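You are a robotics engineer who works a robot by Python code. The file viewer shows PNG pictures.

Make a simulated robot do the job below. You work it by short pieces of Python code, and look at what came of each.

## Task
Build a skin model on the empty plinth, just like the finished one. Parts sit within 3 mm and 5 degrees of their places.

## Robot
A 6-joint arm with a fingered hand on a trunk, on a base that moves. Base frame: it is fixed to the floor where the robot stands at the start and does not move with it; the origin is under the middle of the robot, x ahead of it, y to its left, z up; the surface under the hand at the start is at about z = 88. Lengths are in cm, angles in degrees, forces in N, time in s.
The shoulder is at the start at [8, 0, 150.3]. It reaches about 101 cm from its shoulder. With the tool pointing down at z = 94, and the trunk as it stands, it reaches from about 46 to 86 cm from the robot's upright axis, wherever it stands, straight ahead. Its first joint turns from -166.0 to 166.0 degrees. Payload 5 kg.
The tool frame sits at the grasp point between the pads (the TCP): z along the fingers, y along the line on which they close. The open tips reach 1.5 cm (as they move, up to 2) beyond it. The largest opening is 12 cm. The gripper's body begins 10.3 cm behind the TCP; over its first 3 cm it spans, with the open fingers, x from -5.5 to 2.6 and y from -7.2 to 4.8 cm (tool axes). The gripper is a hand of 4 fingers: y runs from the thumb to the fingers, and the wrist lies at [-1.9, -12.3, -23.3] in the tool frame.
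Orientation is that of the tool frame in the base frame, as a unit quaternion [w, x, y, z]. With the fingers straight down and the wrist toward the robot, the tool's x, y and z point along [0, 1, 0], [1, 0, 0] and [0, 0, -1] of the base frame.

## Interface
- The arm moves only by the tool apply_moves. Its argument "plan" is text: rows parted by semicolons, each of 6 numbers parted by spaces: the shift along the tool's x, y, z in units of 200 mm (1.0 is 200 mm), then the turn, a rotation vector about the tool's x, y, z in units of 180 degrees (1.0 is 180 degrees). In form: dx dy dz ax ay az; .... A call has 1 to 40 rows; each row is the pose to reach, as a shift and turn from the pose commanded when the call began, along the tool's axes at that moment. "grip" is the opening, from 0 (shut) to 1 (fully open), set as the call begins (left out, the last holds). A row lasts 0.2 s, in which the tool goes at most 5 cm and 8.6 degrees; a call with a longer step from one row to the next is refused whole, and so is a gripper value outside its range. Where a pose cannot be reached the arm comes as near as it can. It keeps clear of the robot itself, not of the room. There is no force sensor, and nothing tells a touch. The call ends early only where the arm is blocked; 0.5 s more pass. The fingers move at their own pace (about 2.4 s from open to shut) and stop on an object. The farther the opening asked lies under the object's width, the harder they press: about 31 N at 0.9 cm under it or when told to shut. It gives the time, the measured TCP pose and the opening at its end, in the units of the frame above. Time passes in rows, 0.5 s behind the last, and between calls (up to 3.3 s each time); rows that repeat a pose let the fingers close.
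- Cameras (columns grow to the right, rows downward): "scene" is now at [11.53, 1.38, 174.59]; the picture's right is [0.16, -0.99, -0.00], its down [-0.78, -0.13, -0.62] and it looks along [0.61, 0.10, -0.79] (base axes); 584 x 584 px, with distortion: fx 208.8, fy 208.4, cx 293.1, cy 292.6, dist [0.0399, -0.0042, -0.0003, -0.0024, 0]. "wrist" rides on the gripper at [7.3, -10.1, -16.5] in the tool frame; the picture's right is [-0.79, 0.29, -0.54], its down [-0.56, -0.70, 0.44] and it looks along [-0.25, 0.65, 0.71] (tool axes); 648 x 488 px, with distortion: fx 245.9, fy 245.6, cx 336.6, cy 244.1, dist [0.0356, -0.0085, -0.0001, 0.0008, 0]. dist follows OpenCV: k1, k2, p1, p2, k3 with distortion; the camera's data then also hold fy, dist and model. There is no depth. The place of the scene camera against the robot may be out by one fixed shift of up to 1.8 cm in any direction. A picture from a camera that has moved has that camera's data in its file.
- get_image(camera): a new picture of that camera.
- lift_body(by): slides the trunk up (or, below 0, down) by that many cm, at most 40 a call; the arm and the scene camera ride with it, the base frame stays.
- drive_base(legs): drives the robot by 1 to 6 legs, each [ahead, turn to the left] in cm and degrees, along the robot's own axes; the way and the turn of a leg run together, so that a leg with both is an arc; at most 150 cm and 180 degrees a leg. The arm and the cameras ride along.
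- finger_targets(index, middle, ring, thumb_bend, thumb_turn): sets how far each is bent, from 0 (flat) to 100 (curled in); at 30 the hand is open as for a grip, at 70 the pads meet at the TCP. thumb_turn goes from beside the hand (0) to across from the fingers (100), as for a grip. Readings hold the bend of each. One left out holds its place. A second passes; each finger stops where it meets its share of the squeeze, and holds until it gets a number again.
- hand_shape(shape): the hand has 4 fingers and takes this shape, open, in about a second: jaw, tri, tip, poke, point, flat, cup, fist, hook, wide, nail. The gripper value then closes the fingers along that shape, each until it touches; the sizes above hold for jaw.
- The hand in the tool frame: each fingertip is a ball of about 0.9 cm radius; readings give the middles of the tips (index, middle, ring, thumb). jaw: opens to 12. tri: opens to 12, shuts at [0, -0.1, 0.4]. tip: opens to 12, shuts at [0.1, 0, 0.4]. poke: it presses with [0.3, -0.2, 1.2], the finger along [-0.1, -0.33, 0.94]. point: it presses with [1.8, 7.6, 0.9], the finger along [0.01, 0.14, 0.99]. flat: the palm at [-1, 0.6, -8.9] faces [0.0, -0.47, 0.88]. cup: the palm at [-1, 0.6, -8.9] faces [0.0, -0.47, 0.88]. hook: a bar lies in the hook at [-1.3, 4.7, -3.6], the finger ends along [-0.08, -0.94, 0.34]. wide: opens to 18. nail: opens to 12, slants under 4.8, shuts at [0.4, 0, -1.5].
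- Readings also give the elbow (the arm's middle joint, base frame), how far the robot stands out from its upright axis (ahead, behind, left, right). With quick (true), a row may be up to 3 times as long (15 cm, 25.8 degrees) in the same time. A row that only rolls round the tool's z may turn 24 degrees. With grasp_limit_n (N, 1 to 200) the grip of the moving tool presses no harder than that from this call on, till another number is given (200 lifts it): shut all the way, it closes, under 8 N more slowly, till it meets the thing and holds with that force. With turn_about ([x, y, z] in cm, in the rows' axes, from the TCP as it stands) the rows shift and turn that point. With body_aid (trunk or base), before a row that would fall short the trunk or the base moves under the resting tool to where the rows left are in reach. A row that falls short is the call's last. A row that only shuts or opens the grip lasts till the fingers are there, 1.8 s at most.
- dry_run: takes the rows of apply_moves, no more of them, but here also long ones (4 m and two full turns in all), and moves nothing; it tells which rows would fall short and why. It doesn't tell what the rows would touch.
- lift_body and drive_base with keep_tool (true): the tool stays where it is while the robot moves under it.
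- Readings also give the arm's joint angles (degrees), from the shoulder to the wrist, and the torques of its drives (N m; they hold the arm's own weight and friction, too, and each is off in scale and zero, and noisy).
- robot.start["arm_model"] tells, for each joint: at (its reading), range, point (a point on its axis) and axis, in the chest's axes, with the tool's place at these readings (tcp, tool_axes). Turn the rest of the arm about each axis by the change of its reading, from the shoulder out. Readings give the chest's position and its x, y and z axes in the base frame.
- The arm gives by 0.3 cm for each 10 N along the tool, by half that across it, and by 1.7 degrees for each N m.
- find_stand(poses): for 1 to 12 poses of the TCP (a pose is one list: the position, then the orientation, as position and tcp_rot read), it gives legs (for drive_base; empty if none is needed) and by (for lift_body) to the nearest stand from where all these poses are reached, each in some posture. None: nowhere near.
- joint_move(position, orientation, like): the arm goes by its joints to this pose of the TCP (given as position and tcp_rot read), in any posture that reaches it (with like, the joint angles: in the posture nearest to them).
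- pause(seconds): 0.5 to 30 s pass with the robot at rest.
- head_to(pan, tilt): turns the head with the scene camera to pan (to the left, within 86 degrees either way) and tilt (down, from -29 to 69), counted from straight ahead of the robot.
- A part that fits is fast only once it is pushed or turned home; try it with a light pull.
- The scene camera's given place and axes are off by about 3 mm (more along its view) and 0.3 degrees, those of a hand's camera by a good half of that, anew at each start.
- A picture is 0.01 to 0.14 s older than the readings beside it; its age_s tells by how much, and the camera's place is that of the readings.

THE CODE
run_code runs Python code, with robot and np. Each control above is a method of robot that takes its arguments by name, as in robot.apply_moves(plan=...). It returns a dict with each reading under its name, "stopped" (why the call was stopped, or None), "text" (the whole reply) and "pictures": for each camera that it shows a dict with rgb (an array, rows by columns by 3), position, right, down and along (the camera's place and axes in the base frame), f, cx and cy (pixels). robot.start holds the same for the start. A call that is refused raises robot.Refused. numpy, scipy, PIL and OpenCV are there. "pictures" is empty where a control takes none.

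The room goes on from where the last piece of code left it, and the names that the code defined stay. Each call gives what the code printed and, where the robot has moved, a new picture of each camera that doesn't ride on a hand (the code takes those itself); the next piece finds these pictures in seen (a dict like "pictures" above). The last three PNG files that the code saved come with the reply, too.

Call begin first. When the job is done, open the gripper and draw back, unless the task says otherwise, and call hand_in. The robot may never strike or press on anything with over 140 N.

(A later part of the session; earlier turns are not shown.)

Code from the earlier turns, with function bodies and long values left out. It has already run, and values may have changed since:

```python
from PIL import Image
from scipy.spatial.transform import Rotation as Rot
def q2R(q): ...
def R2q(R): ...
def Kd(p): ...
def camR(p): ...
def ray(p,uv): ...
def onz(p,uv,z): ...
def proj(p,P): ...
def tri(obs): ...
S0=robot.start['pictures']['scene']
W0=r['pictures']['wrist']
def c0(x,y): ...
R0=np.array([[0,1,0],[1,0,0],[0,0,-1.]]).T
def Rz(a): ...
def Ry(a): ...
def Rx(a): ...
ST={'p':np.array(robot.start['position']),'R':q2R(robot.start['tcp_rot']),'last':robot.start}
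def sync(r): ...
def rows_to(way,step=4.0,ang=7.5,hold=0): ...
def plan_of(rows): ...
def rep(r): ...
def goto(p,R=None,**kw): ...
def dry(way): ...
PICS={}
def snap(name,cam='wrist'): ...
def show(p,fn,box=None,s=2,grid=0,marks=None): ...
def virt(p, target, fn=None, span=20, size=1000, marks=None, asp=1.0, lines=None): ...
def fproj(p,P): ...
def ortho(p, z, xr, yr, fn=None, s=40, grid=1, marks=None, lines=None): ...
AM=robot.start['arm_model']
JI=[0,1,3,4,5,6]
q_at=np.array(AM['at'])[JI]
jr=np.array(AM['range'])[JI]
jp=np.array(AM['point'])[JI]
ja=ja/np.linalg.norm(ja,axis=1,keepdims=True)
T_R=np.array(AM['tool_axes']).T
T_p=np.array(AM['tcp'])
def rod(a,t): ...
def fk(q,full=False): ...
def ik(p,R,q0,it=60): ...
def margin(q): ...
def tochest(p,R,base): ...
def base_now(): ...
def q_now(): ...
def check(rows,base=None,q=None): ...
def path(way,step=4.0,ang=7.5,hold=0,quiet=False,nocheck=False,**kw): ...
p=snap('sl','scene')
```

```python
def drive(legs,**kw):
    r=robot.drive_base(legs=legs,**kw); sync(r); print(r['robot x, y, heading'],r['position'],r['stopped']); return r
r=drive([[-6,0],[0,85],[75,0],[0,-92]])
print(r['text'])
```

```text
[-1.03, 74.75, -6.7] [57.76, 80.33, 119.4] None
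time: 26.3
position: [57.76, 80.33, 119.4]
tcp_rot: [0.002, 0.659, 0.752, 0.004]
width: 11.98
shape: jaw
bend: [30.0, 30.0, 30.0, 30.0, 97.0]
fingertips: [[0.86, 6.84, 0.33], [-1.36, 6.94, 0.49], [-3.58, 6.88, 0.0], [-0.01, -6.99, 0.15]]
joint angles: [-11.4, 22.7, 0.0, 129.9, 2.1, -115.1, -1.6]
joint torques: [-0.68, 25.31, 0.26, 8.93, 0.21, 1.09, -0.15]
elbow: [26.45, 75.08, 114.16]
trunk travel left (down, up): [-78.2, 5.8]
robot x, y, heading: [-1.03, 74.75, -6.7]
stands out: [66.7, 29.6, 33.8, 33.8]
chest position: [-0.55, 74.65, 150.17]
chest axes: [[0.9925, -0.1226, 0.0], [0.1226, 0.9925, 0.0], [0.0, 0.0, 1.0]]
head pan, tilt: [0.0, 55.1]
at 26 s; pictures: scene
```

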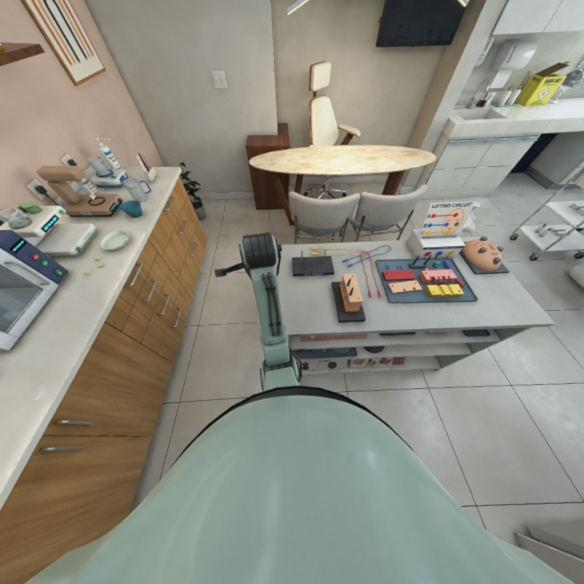

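```python
goto([60,72,106],Rz(-10)@R0)
goto([60,66,100],Rz(-100)@R0); snap('f2')
show('f2','a.png'); V=virt('f2',[63,45,95],'b.png',span=26)
print(ST['last']['joint angles'])
```

```text
t 27.7 pos [59.98, 71.59, 106.09] err [-0.02 -0.41  0.09] rot err [-0.16  0.01  0.02] w 11.99 stopped None
Traceback (most recent call last):
  File "code9", line 3, in <module>
    goto([60,66,100],Rz(-100)@R0); snap('f2')
    ~~~~^^^^^^^^^^^^^^^^^^^^^^^^^
  File "code3", line 37, in goto
    def goto(p,R=None,**kw): return path([(p,R)],**kw)
                                    ~~~~^^^^^^^^^^^^^^
  File "code7", line 16, in path
    if not ok: raise RuntimeError('precheck %s'%(info,))
               ^^^^^^^^^^^^^^^^^^^^^^^^^^^^^^^^^^^^^^^^^
RuntimeError: precheck (11, 12, array([ 60.,  66., 100.]), array([ -12.,   24.,   87.,  -40., -116.,   89.]), np.float64(0.00039508659048406974))
at 28 s; pictures: scene
```

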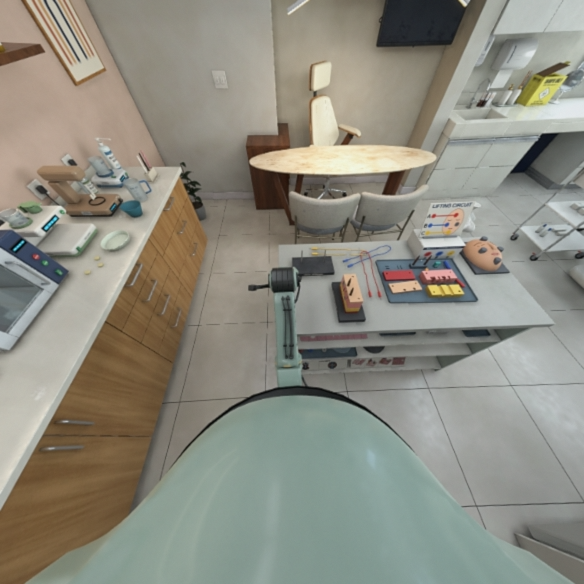

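```python
goto([58,62,102],Rz(-105)@R0@Rx(-20)); snap('f2')
show('f2','a.png'); V=virt('f2',[63,45,95],'b.png',span=26)
print(ST['last']['joint angles'])
```

```text
Traceback (most recent call last):
  File "code10", line 2, in <module>
    goto([58,62,102],Rz(-105)@R0@Rx(-20)); snap('f2')
    ~~~~^^^^^^^^^^^^^^^^^^^^^^^^^^^^^^^^^
  File "code3", line 37, in goto
    def goto(p,R=None,**kw): return path([(p,R)],**kw)
                                    ~~~~^^^^^^^^^^^^^^
  File "code7", line 16, in path
    if not ok: raise RuntimeError('precheck %s'%(info,))
               ^^^^^^^^^^^^^^^^^^^^^^^^^^^^^^^^^^^^^^^^^
RuntimeError: precheck (12, 13, array([ 58.,  62., 102.]), array([ -15.,   25.,   79.,  -60., -117.,   90.]), np.float64(0.0006281238958074489))
at 28 s; pictures: none, as the robot has not moved
```

```python
CP=np.array([7.3,-10.1,-16.5]); 
_p=PICS['m1'];_R=q2R(_p['st']['tcp_rot']); CR=_R.T@camR(_p); CP=_R.T@(_p['position']-np.array(_p['st']['position']));print(CP,CR)
def camat(p,R):
    M=R@CR; c=dict(W0); c.update(position=np.array(p)+R@CP,right=M[:,0],down=M[:,1],along=M[:,2]); return c
for P in [[58,62,102],[64,62,102],[68,62,102]]:
  for yaw in [-85,-95,-105]:
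    for tx,ty in [(0,0),(-20,0),(0,15),(-20,15),(0,-15),(-20,-15)]:
        R=Rz(yaw)@R0@Rx(tx)@Ry(ty)
        ok,info=check(rows_to([(P,R)]))
        if ok: print(P,yaw,tx,ty,round(info[0]),proj(camat(P,R),[[55,45,95],[70,44,95]]).ravel().round(),camat(P,R)['position'])
```

```text
[  7.31 -10.08 -16.44] [[-0.79 -0.56 -0.25]
 [ 0.29 -0.7   0.65]
 [-0.54  0.44  0.72]]
[58, 62, 102] -85 0 0 6 [366. 232. 289. 161.] [ 64.4   72.68 118.44]
[58, 62, 102] -85 -20 0 11 [340. 263. 263. 200.] [ 63.96  77.67 114.  ]
[58, 62, 102] -85 0 15 16 [380. 234. 295. 182.] [ 59.91  72.29 119.77]
[58, 62, 102] -85 -20 15 23 [361. 269. 279. 222.] [ 59.44  77.74 115.25]
[58, 62, 102] -85 -20 -15 3 [321. 253. 251. 174.] [ 68.03  77.19 111.7 ]
[58, 62, 102] -95 0 0 1 [351. 219. 263. 153.] [ 66.16  71.41 118.44]
[58, 62, 102] -95 -20 0 4 [325. 251. 238. 192.] [ 66.59  76.4  114.  ]
[58, 62, 102] -95 0 15 11 [363. 223. 269. 180.] [ 61.67  71.8  119.77]
[58, 62, 102] -95 -20 15 15 [344. 260. 255. 219.] [ 62.15  77.25 115.25]
[58, 62, 102] -105 0 15 5 [345. 215. 242. 181.] [ 63.32  71.01 119.77]
[58, 62, 102] -105 -20 15 7 [327. 251. 229. 217.] [ 64.73  76.3  115.25]
[64, 62, 102] -85 0 0 9 [394. 257. 322. 190.] [ 70.4   72.68 118.44]
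[64, 62, 102] -85 -20 0 14 [369. 285. 296. 225.] [ 69.96  77.67 114.  ]
[64, 62, 102] -85 0 15 19 [415. 254. 330. 201.] [ 65.91  72.29 119.77]
[64, 62, 102] -85 -20 15 25 [395. 287. 312. 240.] [ 65.44  77.74 115.25]
[64, 62, 102] -85 0 -15 3 [373. 255. 318. 176.] [ 74.39  73.03 115.99]
[64, 62, 102] -85 -20 -15 7 [344. 278. 282. 207.] [ 74.03  77.19 111.7 ]
[64, 62, 102] -95 0 0 5 [382. 239. 302. 180.] [ 72.16  71.41 118.44]
[64, 62, 102] -95 -20 0 8 [355. 269. 276. 216.] [ 72.59  76.4  114.  ]
[64, 62, 102] -95 0 15 14 [399. 238. 308. 196.] [ 67.67  71.8  119.77]
[64, 62, 102] -95 -20 15 17 [378. 274. 292. 234.] [ 68.15  77.25 115.25]
[64, 62, 102] -95 -20 -15 2 [333. 261. 264. 194.] [ 76.51  75.22 111.7 ]
[64, 62, 102] -105 0 0 1 [367. 223. 279. 172.] [ 73.67  69.85 118.44]
[64, 62, 102] -105 -20 0 2 [340. 255. 255. 208.] [ 74.96  74.69 114.  ]
[64, 62, 102] -105 0 15 9 [381. 225. 286. 193.] [ 69.32  71.01 119.77]
[64, 62, 102] -105 -20 15 10 [361. 262. 271. 230.] [ 70.73  76.3  115.25]
[68, 62, 102] -85 0 0 12 [412. 272. 343. 207.] [ 74.4   72.68 118.44]
[68, 62, 102] -85 -20 0 17 [387. 299. 316. 241.] [ 73.96  77.67 114.  ]
[68, 62, 102] -85 0 15 21 [439. 267. 353. 214.] [ 69.91  72.29 119.77]
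[68, 62, 102] -85 -20 15 26 [418. 300. 334. 251.] [ 69.44  77.74 115.25]
[68, 62, 102] -85 0 -15 7 [386. 272. 334. 199.] [ 78.39  73.03 115.99]
[68, 62, 102] -85 -20 -15 10 [358. 293. 300. 227.] [ 78.03  77.19 111.7 ]
[68, 62, 102] -95 0 0 8 [400. 251. 325. 196.] [ 76.16  71.41 118.44]
[68, 62, 102] -95 -20 0 11 [373. 280. 299. 230.] [ 76.59  76.4  114.  ]
[68, 62, 102] -95 0 15 16 [422. 248. 333. 206.] [ 71.67  71.8  119.77]
[68, 62, 102] -95 -20 15 20 [400. 283. 316. 244.] [ 72.15  77.25 115.25]
[68, 62, 102] -95 0 -15 5 [379. 251. 320. 184.] [ 80.15  71.06 115.99]
[68, 62, 102] -95 -20 -15 7 [347. 274. 285. 213.] [ 80.51  75.22 111.7 ]
[68, 62, 102] -105 0 0 5 [387. 232. 306. 186.] [ 77.67  69.85 118.44]
[68, 62, 102] -105 -20 0 7 [358. 264. 281. 221.] [ 78.96  74.69 114.  ]
[68, 62, 102] -105 0 15 12 [404. 231. 313. 201.] [ 73.32  71.01 119.77]
[68, 62, 102] -105 -20 15 13 [382. 268. 296. 238.] [ 74.73  76.3  115.25]
[68, 62, 102] -105 0 -15 2 [370. 231. 303. 170.] [ 81.54  68.81 115.99]
at 28 s; pictures: none, as the robot has not moved
```

```python
path([([57,66,103],Rz(-95)@R0@Rx(-20)@Ry(12)),([55,59,98],None)]); snap('f2')
show('f2','a.png'); V=virt('f2',[63,45,95],'b.png',span=26)
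print(ST['last']['joint angles'])
```

```text
t 31.1 pos [55.06, 58.83, 97.94] err [ 0.06 -0.17 -0.06] rot err [-0.12  0.05  0.05] w 11.99 stopped None
[-13.5, 7.1, 0.0, 97.0, -59.0, -97.5, 91.4]
at 31 s; pictures: scene, a.png, b.png
```

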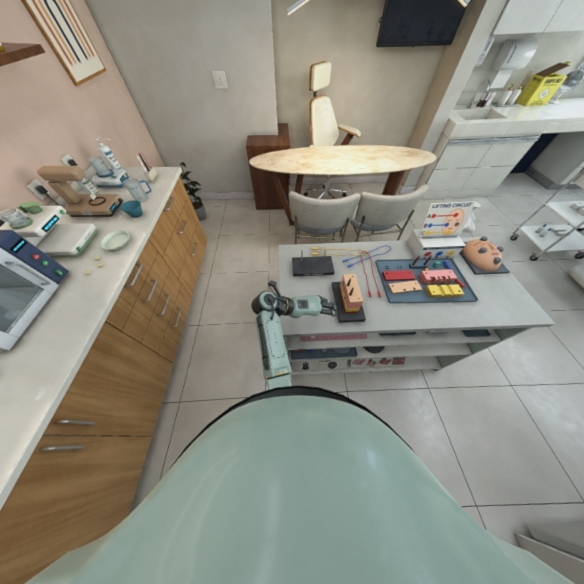

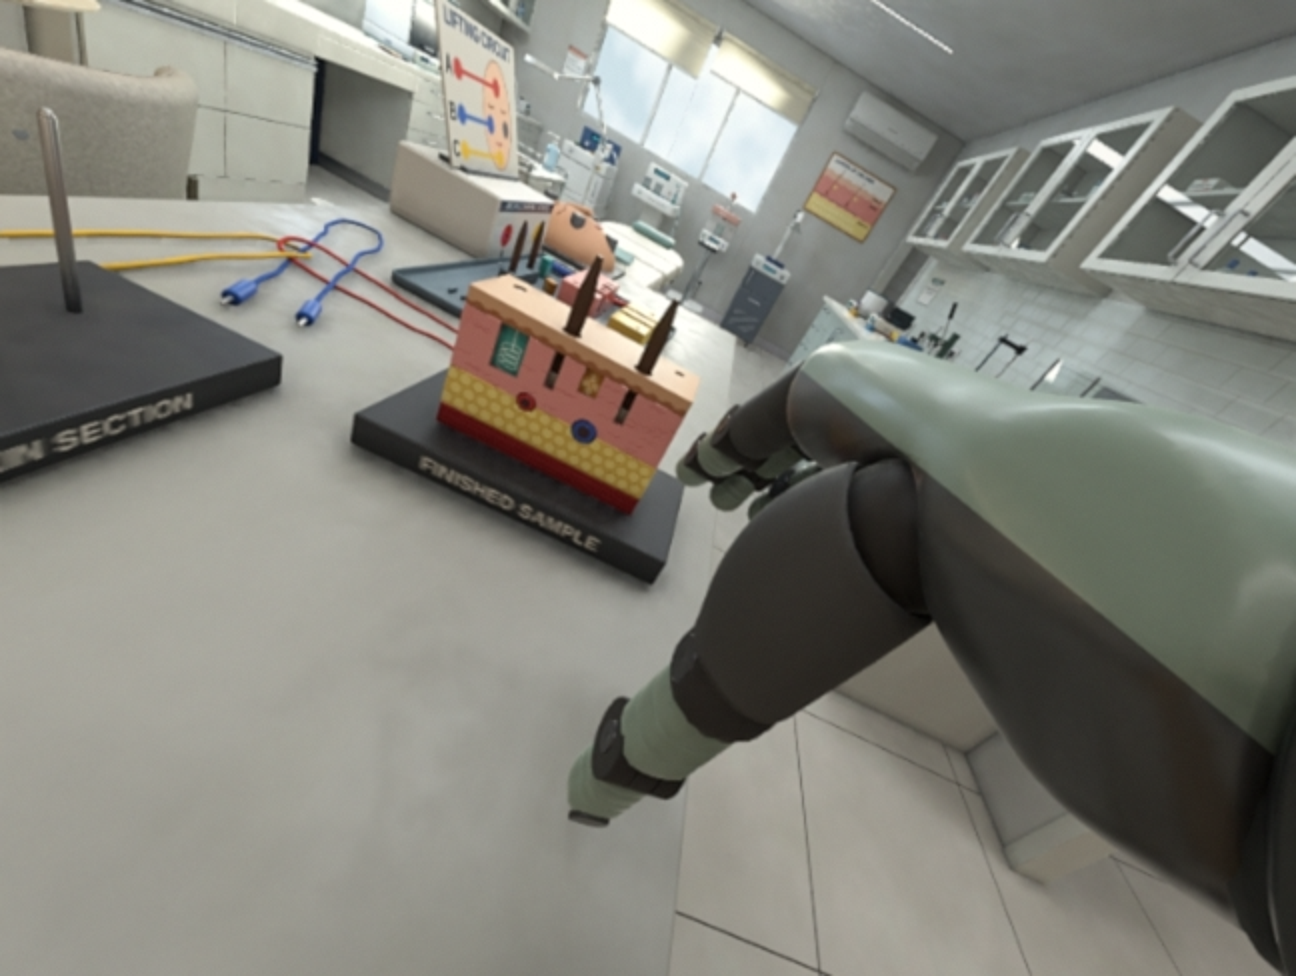

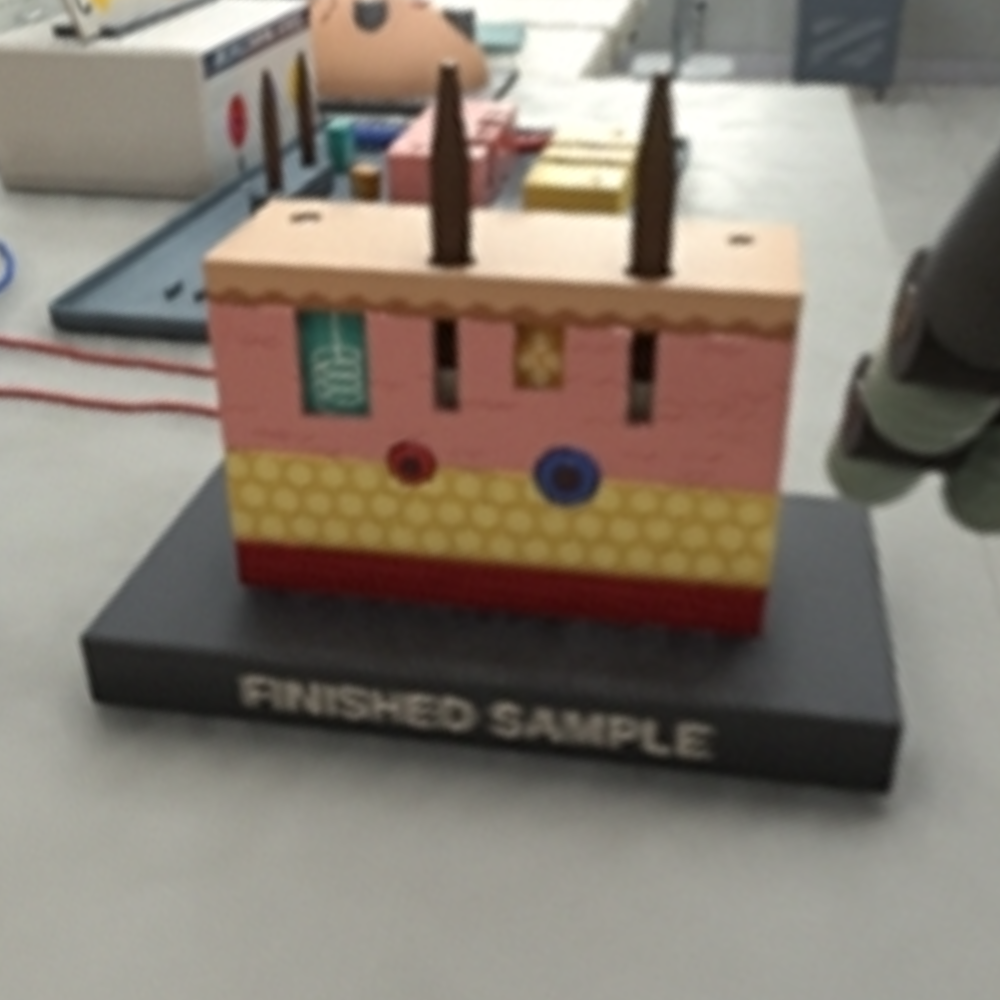

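```python
path([([49,59,98],None),([49,50,96],None)]); snap('f3')
V=virt('f3',[63,45,95.5],'a.png',span=18)
path([([49,59,98],None),([55,62,104],None),([66,62,108],Rz(-40)@R0)]); snap('p1')
goto([74,52,106],Rz(-5)@R0); snap('p2')
show('p1','b.png');show('p2','c.png')
```

```text
t 32.6 pos [48.9, 49.85, 95.97] err [-0.1  -0.15 -0.03] rot err [ 0.    0.02 -0.05] w 11.99 stopped None
t 35.8 pos [66.05, 61.71, 108.01] err [ 0.05 -0.29  0.01] rot err [-0.15  0.31  0.05] w 11.99 stopped None
t 37.4 pos [74.06, 51.74, 105.94] err [ 0.06 -0.26 -0.06] rot err [-0.49 -0.14 -0.03] w 11.99 stopped None
at 37 s; pictures: scene, a.png, b.png, c.png
```

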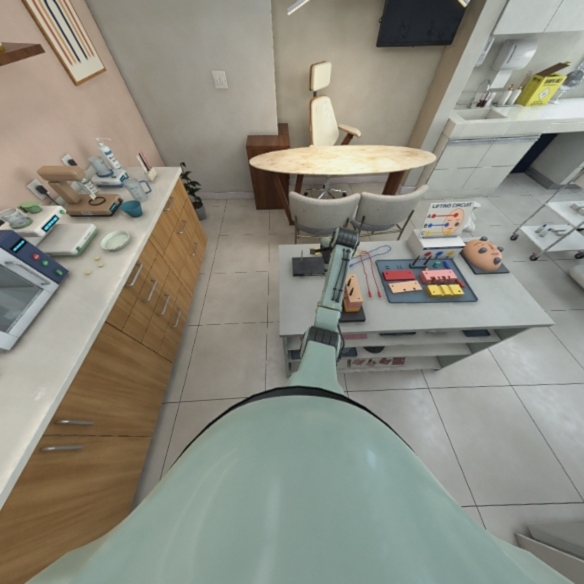

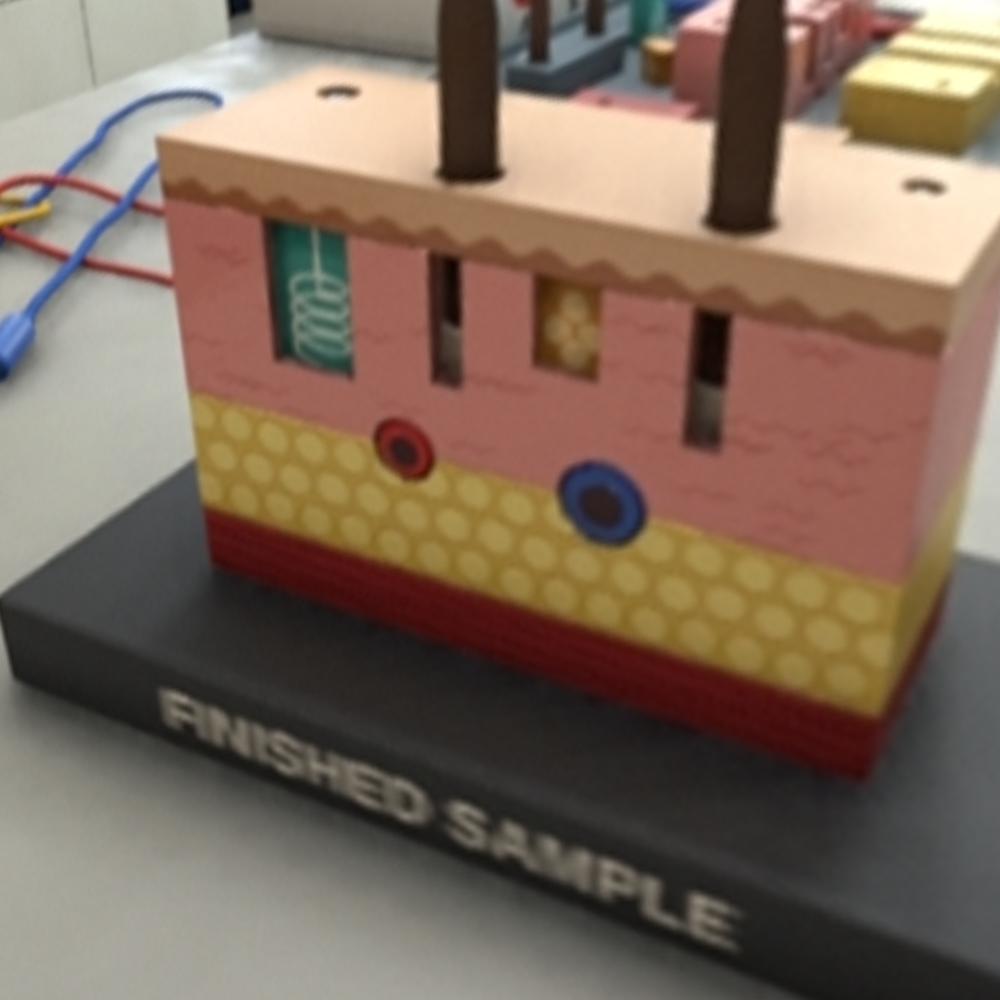

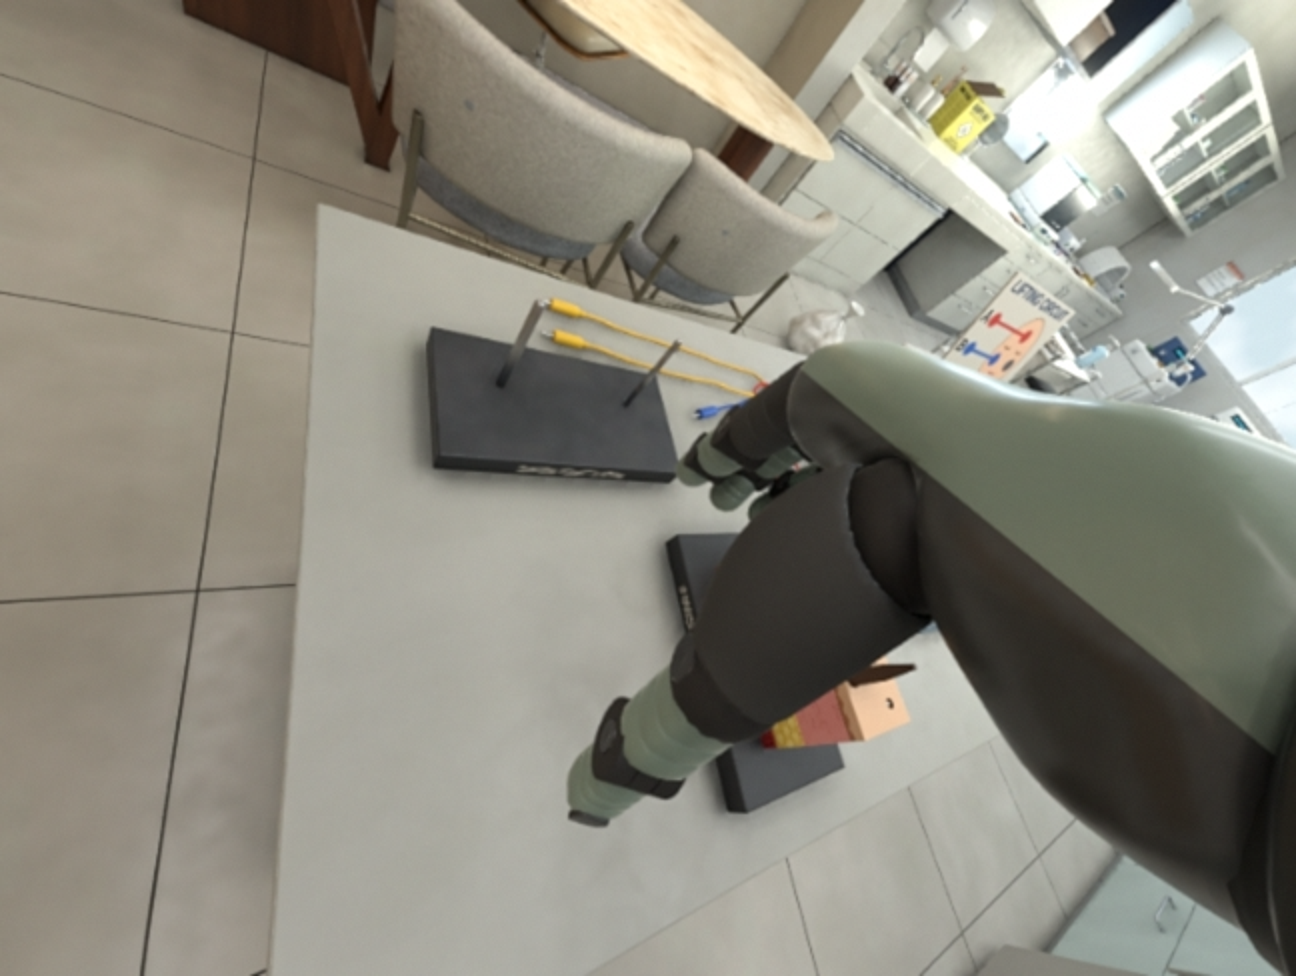

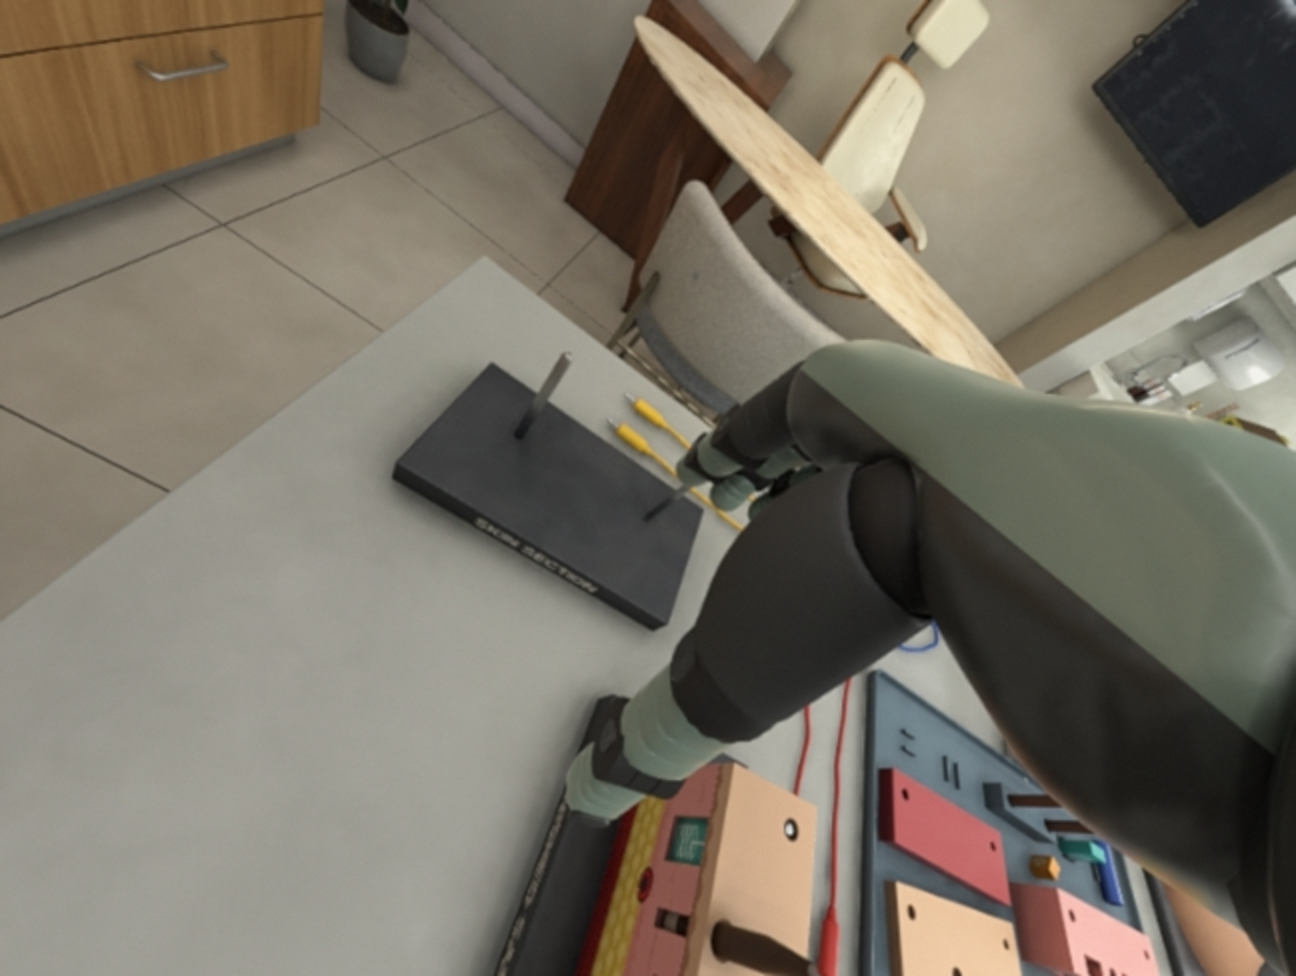

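```python
def feas(p,R,base):
    pc,Rc=tochest(p,R,base)
    az=np.degrees(np.arctan2(pc[1],pc[0]-8)); best=None
    for s in ([-az,30,80,0,-70,0],):
        q,e=ik(pc,Rc,s,100)
        if e<0.1: return round(margin(q)),q
    return None,q
keys={'pl_lo':([87.5,54,91],-4),'pl_hi':([87.5,54,108],-4),'pl90':([87.5,54,94],86),'pl-90':([87.5,54,94],-94),'red':([75,10.5,89.5],-4),'yel':([63,-7,90],-4),'yel-90':([63,-7,90],-94),'yel90':([63,-7,90],86),'blue':([79,-18,89.5],-4),'blue90':([79,-18,89.5],86),'blue-90':([79,-18,89.5],-94),'gl':([79,-12,91],-4),'gl90':([79,-12,91],86),'tray_hi':([70,0,110],-4)}
print(list(keys))
for b in [(10,25),(10,32),(10,40)]:
    for cz in [150,143,135]:
        print(b,cz,[feas(p,Rz(y)@R0,(b[0],b[1],-4,cz))[0] for p,y in keys.values()])
```

```text
['pl_lo', 'pl_hi', 'pl90', 'pl-90', 'red', 'yel', 'yel-90', 'yel90', 'blue', 'blue90', 'blue-90', 'gl', 'gl90', 'tray_hi']
(10, 25) 150 [36, 37, None, None, 52, 43, 29, 11, 10, None, None, 48, None, 18]
(10, 25) 143 [51, 28, None, None, 40, 32, 19, -1, 44, None, 33, 46, None, 8]
(10, 25) 135 [39, 20, 21, None, 28, 21, 9, -12, 41, None, 30, 35, None, -2]
(10, 32) 150 [50, 35, None, None, 52, 43, 35, None, None, None, None, 16, None, 19]
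(10, 32) 143 [49, 26, None, None, 41, 33, 25, 10, None, None, None, 44, None, 10]
(10, 32) 135 [37, 17, 28, None, 29, 22, 15, -6, 33, None, 31, 40, None, 1]
(10, 40) 150 [58, 33, None, None, 52, 46, 42, None, None, None, None, None, None, 22]
(10, 40) 143 [47, 24, 10, None, 42, 36, 32, None, None, None, None, None, None, 14]
(10, 40) 135 [36, 15, 22, None, 30, 26, 22, None, None, None, None, 24, None, 6]
at 37 s; pictures: none, as the robot has not moved
```

```python
path([([72,56,114],None),([66,68,116],Rz(-7)@R0)])
r=drive([[0,-86],[47,0]])
b=r['robot x, y, heading']
r=drive([[0,-4-b[2]]])
b=r['robot x, y, heading']
r=drive([[10.5-b[0],0]])
print(r['text'])
```

```text
t 39.3 pos [66.01, 67.75, 115.99] err [ 0.01 -0.25 -0.01] rot err [-0.5  -0.13  0.19] w 11.99 stopped None
[-3.78, 26.5, -93.7] [-6.82, -40.25, 115.99] None
[-3.82, 26.66, -4.6] [62.91, 22.66, 116.09] None
[9.94, 25.6, -4.8] [76.69, 21.4, 116.39] None
time: 52.9
position: [76.69, 21.4, 116.39]
tcp_rot: [0.003, 0.738, 0.675, -0.001]
width: 11.99
shape: jaw
bend: [30.0, 30.0, 30.0, 30.0, 97.0]
fingertips: [[0.86, 6.84, 0.33], [-1.36, 6.94, 0.49], [-3.58, 6.88, 0.0], [-0.01, -6.99, 0.15]]
joint angles: [0.4, 26.9, 0.0, 113.3, -0.2, -103.2, -0.4]
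joint torques: [-0.56, 30.07, 0.53, 8.97, 0.07, 1.31, -0.13]
elbow: [40.02, 22.95, 115.76]
trunk travel left (down, up): [-78.2, 5.8]
robot x, y, heading: [9.94, 25.6, -4.8]
stands out: [75.8, 29.6, 33.8, 33.8]
chest position: [9.79, 25.71, 150.32]
chest axes: [[0.9963, -0.0856, 0.0025], [0.0856, 0.9963, 0.0], [-0.0025, 0.0002, 1.0]]
head pan, tilt: [0.0, 55.1]
at 53 s; pictures: scene
```

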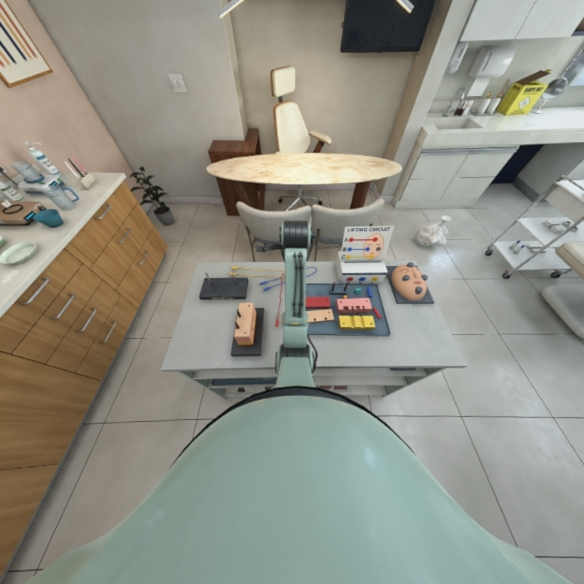

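```python
def snap(name,cam='wrist'):
    p=robot.get_image(camera=cam)['pictures'][cam]
    p=dict(p); p['st']={k:ST['last'].get(k) for k in ['position','tcp_rot','fingertips','width','robot x, y, heading']}
    p['cmd']=(ST['p'].copy(),ST['R'].copy())
    PICS[name]=p; return p
def Y(a): return Rz(a)@R0
goto([82,46,112],Y(-4)); snap('p3')
goto([84,47,103],Y(-4)); snap('p4')
goto([84,50,103],Y(35)); snap('p5')
goto([82,56,103],Y(-35)); snap('p6')
goto([87,54,103],Y(-4)); snap('p7')
ims=[show(n,None,(100,60,420,380),2) for n in ['p3','p4','p5','p6','p7']]
def tile(ims,fn,cols=3):
    ims=[Image.fromarray(i) if isinstance(i,np.ndarray) else i for i in ims]
    w=max(i.width for i in ims);h=max(i.height for i in ims);rows=-(-len(ims)//cols)
    T=Image.new('RGB',(w*min(cols,len(ims)),h*rows))
    for k,i in enumerate(ims): T.paste(i,((k%cols)*w,(k//cols)*h))
    T.save(fn)
tile(ims,'a.png')
```

```text
t 54.8 pos [82.16, 45.92, 111.76] err [ 0.16 -0.08 -0.24] rot err [ 0.01  0.32 -0.13] w 11.99 stopped None
t 55.9 pos [84.16, 46.9, 102.66] err [ 0.16 -0.1  -0.34] rot err [ 0.1   0.4  -0.13] w 11.99 stopped None
t 57.4 pos [84.14, 49.98, 102.62] err [ 0.14 -0.02 -0.38] rot err [-0.1   0.05  0.08] w 11.99 stopped None
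t 59.9 pos [82.19, 55.85, 102.58] err [ 0.19 -0.15 -0.42] rot err [-0.3  -0.16 -0.13] w 11.99 stopped None
t 61.3 pos [87.33, 54.13, 102.65] err [ 0.33  0.13 -0.35] rot err [0.09 0.24 0.11] w 11.99 stopped None
at 61 s; pictures: scene, a.png
```

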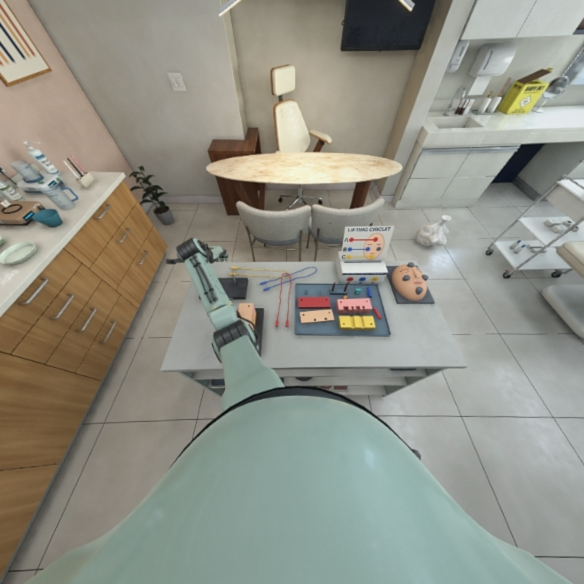

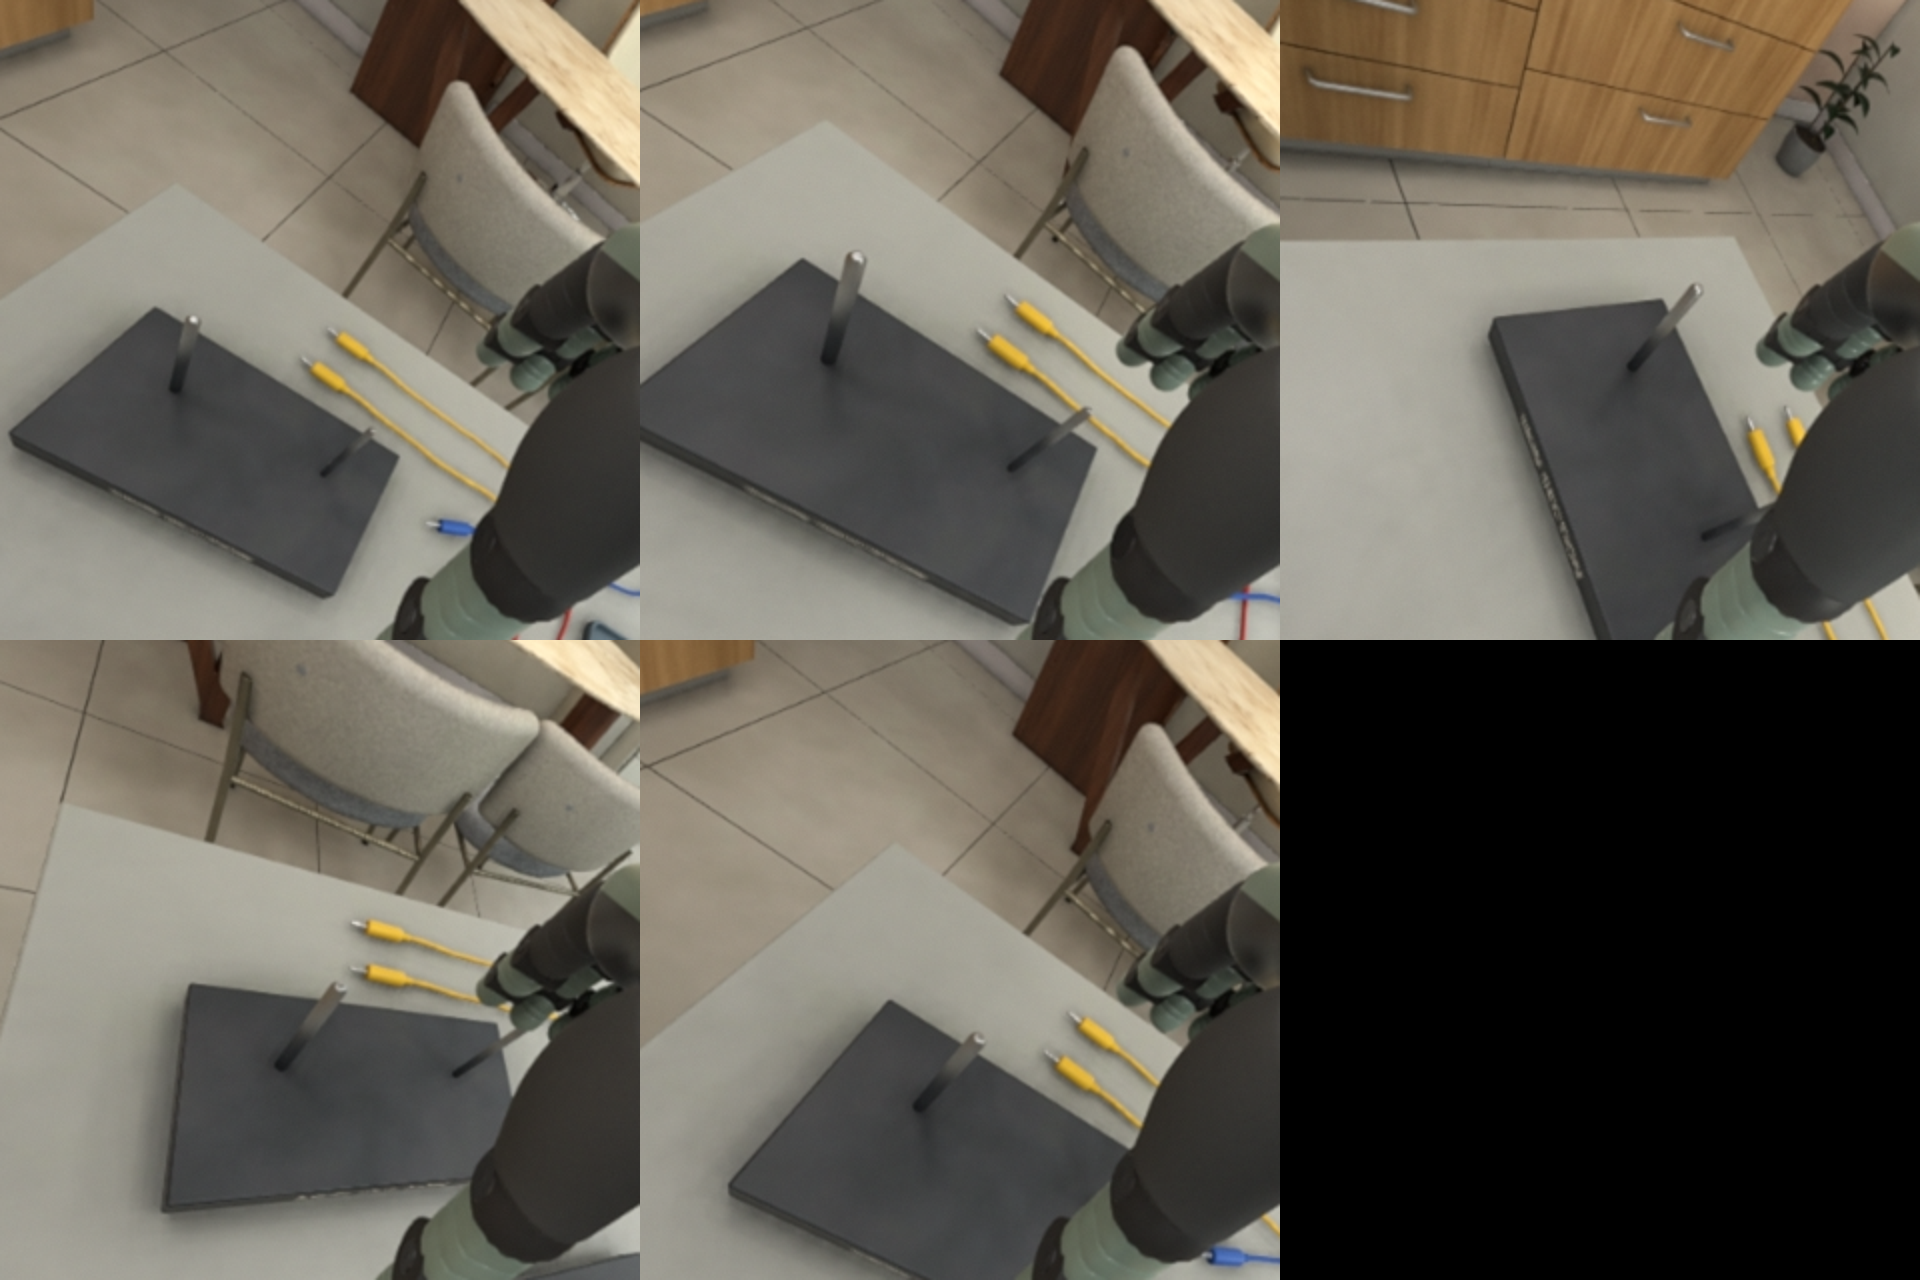

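```python
def tp(X,Y_): return (100+((X%640)+.5)/2-.5,60+((Y_%640)+.5)/2-.5)
obs={
'tipL':dict(p3=(193,323),p4=(855,260),p5=(1696,291),p6=(338,990),p7=(977,1041)),
'baseL':dict(p3=(176,388),p4=(829,359),p5=(1634,366),p6=(282,1065),p7=(920,1106)),
'tipR':dict(p3=(371,433),p4=(1087,412)),
'baseR':dict(p3=(324,473),p4=(1012,468),p5=(1706,537),p6=(457,1074)),
'BL':dict(p3=(156,307),p4=(803,259),p5=(1663,299),p6=(190,984),p7=(890,1000)),
'BR':dict(p3=(399,456),p4=(1097,449),p6=(497,1024)),
'FL':dict(p3=(11,433),p5=(1495,318),p6=(169,1205),p7=(730,1185)),
'TC':dict(p3=(177,183),p4=(826,121),p5=(1734,237),p6=(62,802),p7=(895,844))}
for k,o in obs.items():
    X,res=tri([(PICS[n],tp(*xy)) for n,xy in o.items()]); print(k,X,[list(r) for r in res])
```

```text
tipL [ 88.89  59.79 100.18] [[np.float64(-1.7), np.float64(-0.0)], [np.float64(1.0), np.float64(1.2)], [np.float64(0.1), np.float64(0.0)], [np.float64(-0.1), np.float64(0.2)], [np.float64(1.1), np.float64(-1.2)]]
baseL [88.91 59.79 90.94] [[np.float64(-1.7), np.float64(0.4)], [np.float64(0.2), np.float64(0.6)], [np.float64(-0.0), np.float64(0.3)], [np.float64(0.3), np.float64(-0.4)], [np.float64(1.2), np.float64(-1.3)]]
tipR [88.44 47.53 99.7 ] [[np.float64(-0.1), np.float64(-0.6)], [np.float64(0.2), np.float64(0.7)]]
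baseR [88.09 47.71 90.92] [[np.float64(-0.8), np.float64(0.5)], [np.float64(0.5), np.float64(0.5)], [np.float64(0.7), np.float64(-0.3)], [np.float64(-0.2), np.float64(-0.4)]]
BL [94.   64.39 90.69] [[np.float64(-1.7), np.float64(0.2)], [np.float64(0.1), np.float64(0.5)], [np.float64(0.1), np.float64(0.5)], [np.float64(0.5), np.float64(-0.4)], [np.float64(0.8), np.float64(-1.0)]]
BR [92.48 42.46 90.69] [[np.float64(-0.5), np.float64(0.5)], [np.float64(0.3), np.float64(0.1)], [np.float64(-0.0), np.float64(-0.7)]]
FL [82.1  65.16 90.78] [[np.float64(-2.6), np.float64(0.6)], [np.float64(0.5), np.float64(0.5)], [np.float64(0.5), np.float64(-0.3)], [np.float64(1.4), np.float64(-1.0)]]
TC [107.81  70.97  88.09] [[np.float64(-1.5), np.float64(0.1)], [np.float64(0.2), np.float64(0.3)], [np.float64(0.2), np.float64(0.6)], [np.float64(0.8), np.float64(0.4)], [np.float64(0.5), np.float64(-1.6)]]
at 61 s; pictures: none, as the robot has not moved
```

```python
path([([84,46,112],None),([74,20,110],None),([72,2,102],Y(-4))]); snap('t1')
goto([70,-14,103],Y(-4)); snap('t2')
goto([72,-6,104],Y(-55)); snap('t3')
goto([70,12,102],Y(-50)); snap('t4')
goto([66,-8,103],Y(20)); snap('t5')
ims=[show(n,None,(0,0,430,488),1.5) for n in ['t1','t2','t3','t4','t5']]
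tile(ims,'a.png')
```

```text
t 65.1 pos [72.23, 1.84, 101.52] err [ 0.23 -0.16 -0.48] rot err [ 0.16 -0.01 -0.05] w 11.99 stopped None
t 66.8 pos [70.41, -14.0, 102.67] err [ 0.41  0.   -0.33] rot err [ 0.16 -0.01 -0.05] w 11.99 stopped None
t 68.6 pos [72.19, -5.97, 103.78] err [ 0.19  0.03 -0.22] rot err [-0.4   0.12  0.02] w 11.99 stopped None
t 70.0 pos [70.21, 12.14, 101.52] err [ 0.21  0.14 -0.48] rot err [-0.29  0.14  0.13] w 11.99 stopped None
t 72.4 pos [66.14, -8.15, 102.72] err [ 0.14 -0.15 -0.28] rot err [ 0.    0.   -0.05] w 11.99 stopped None
at 72 s; pictures: scene, a.png
```

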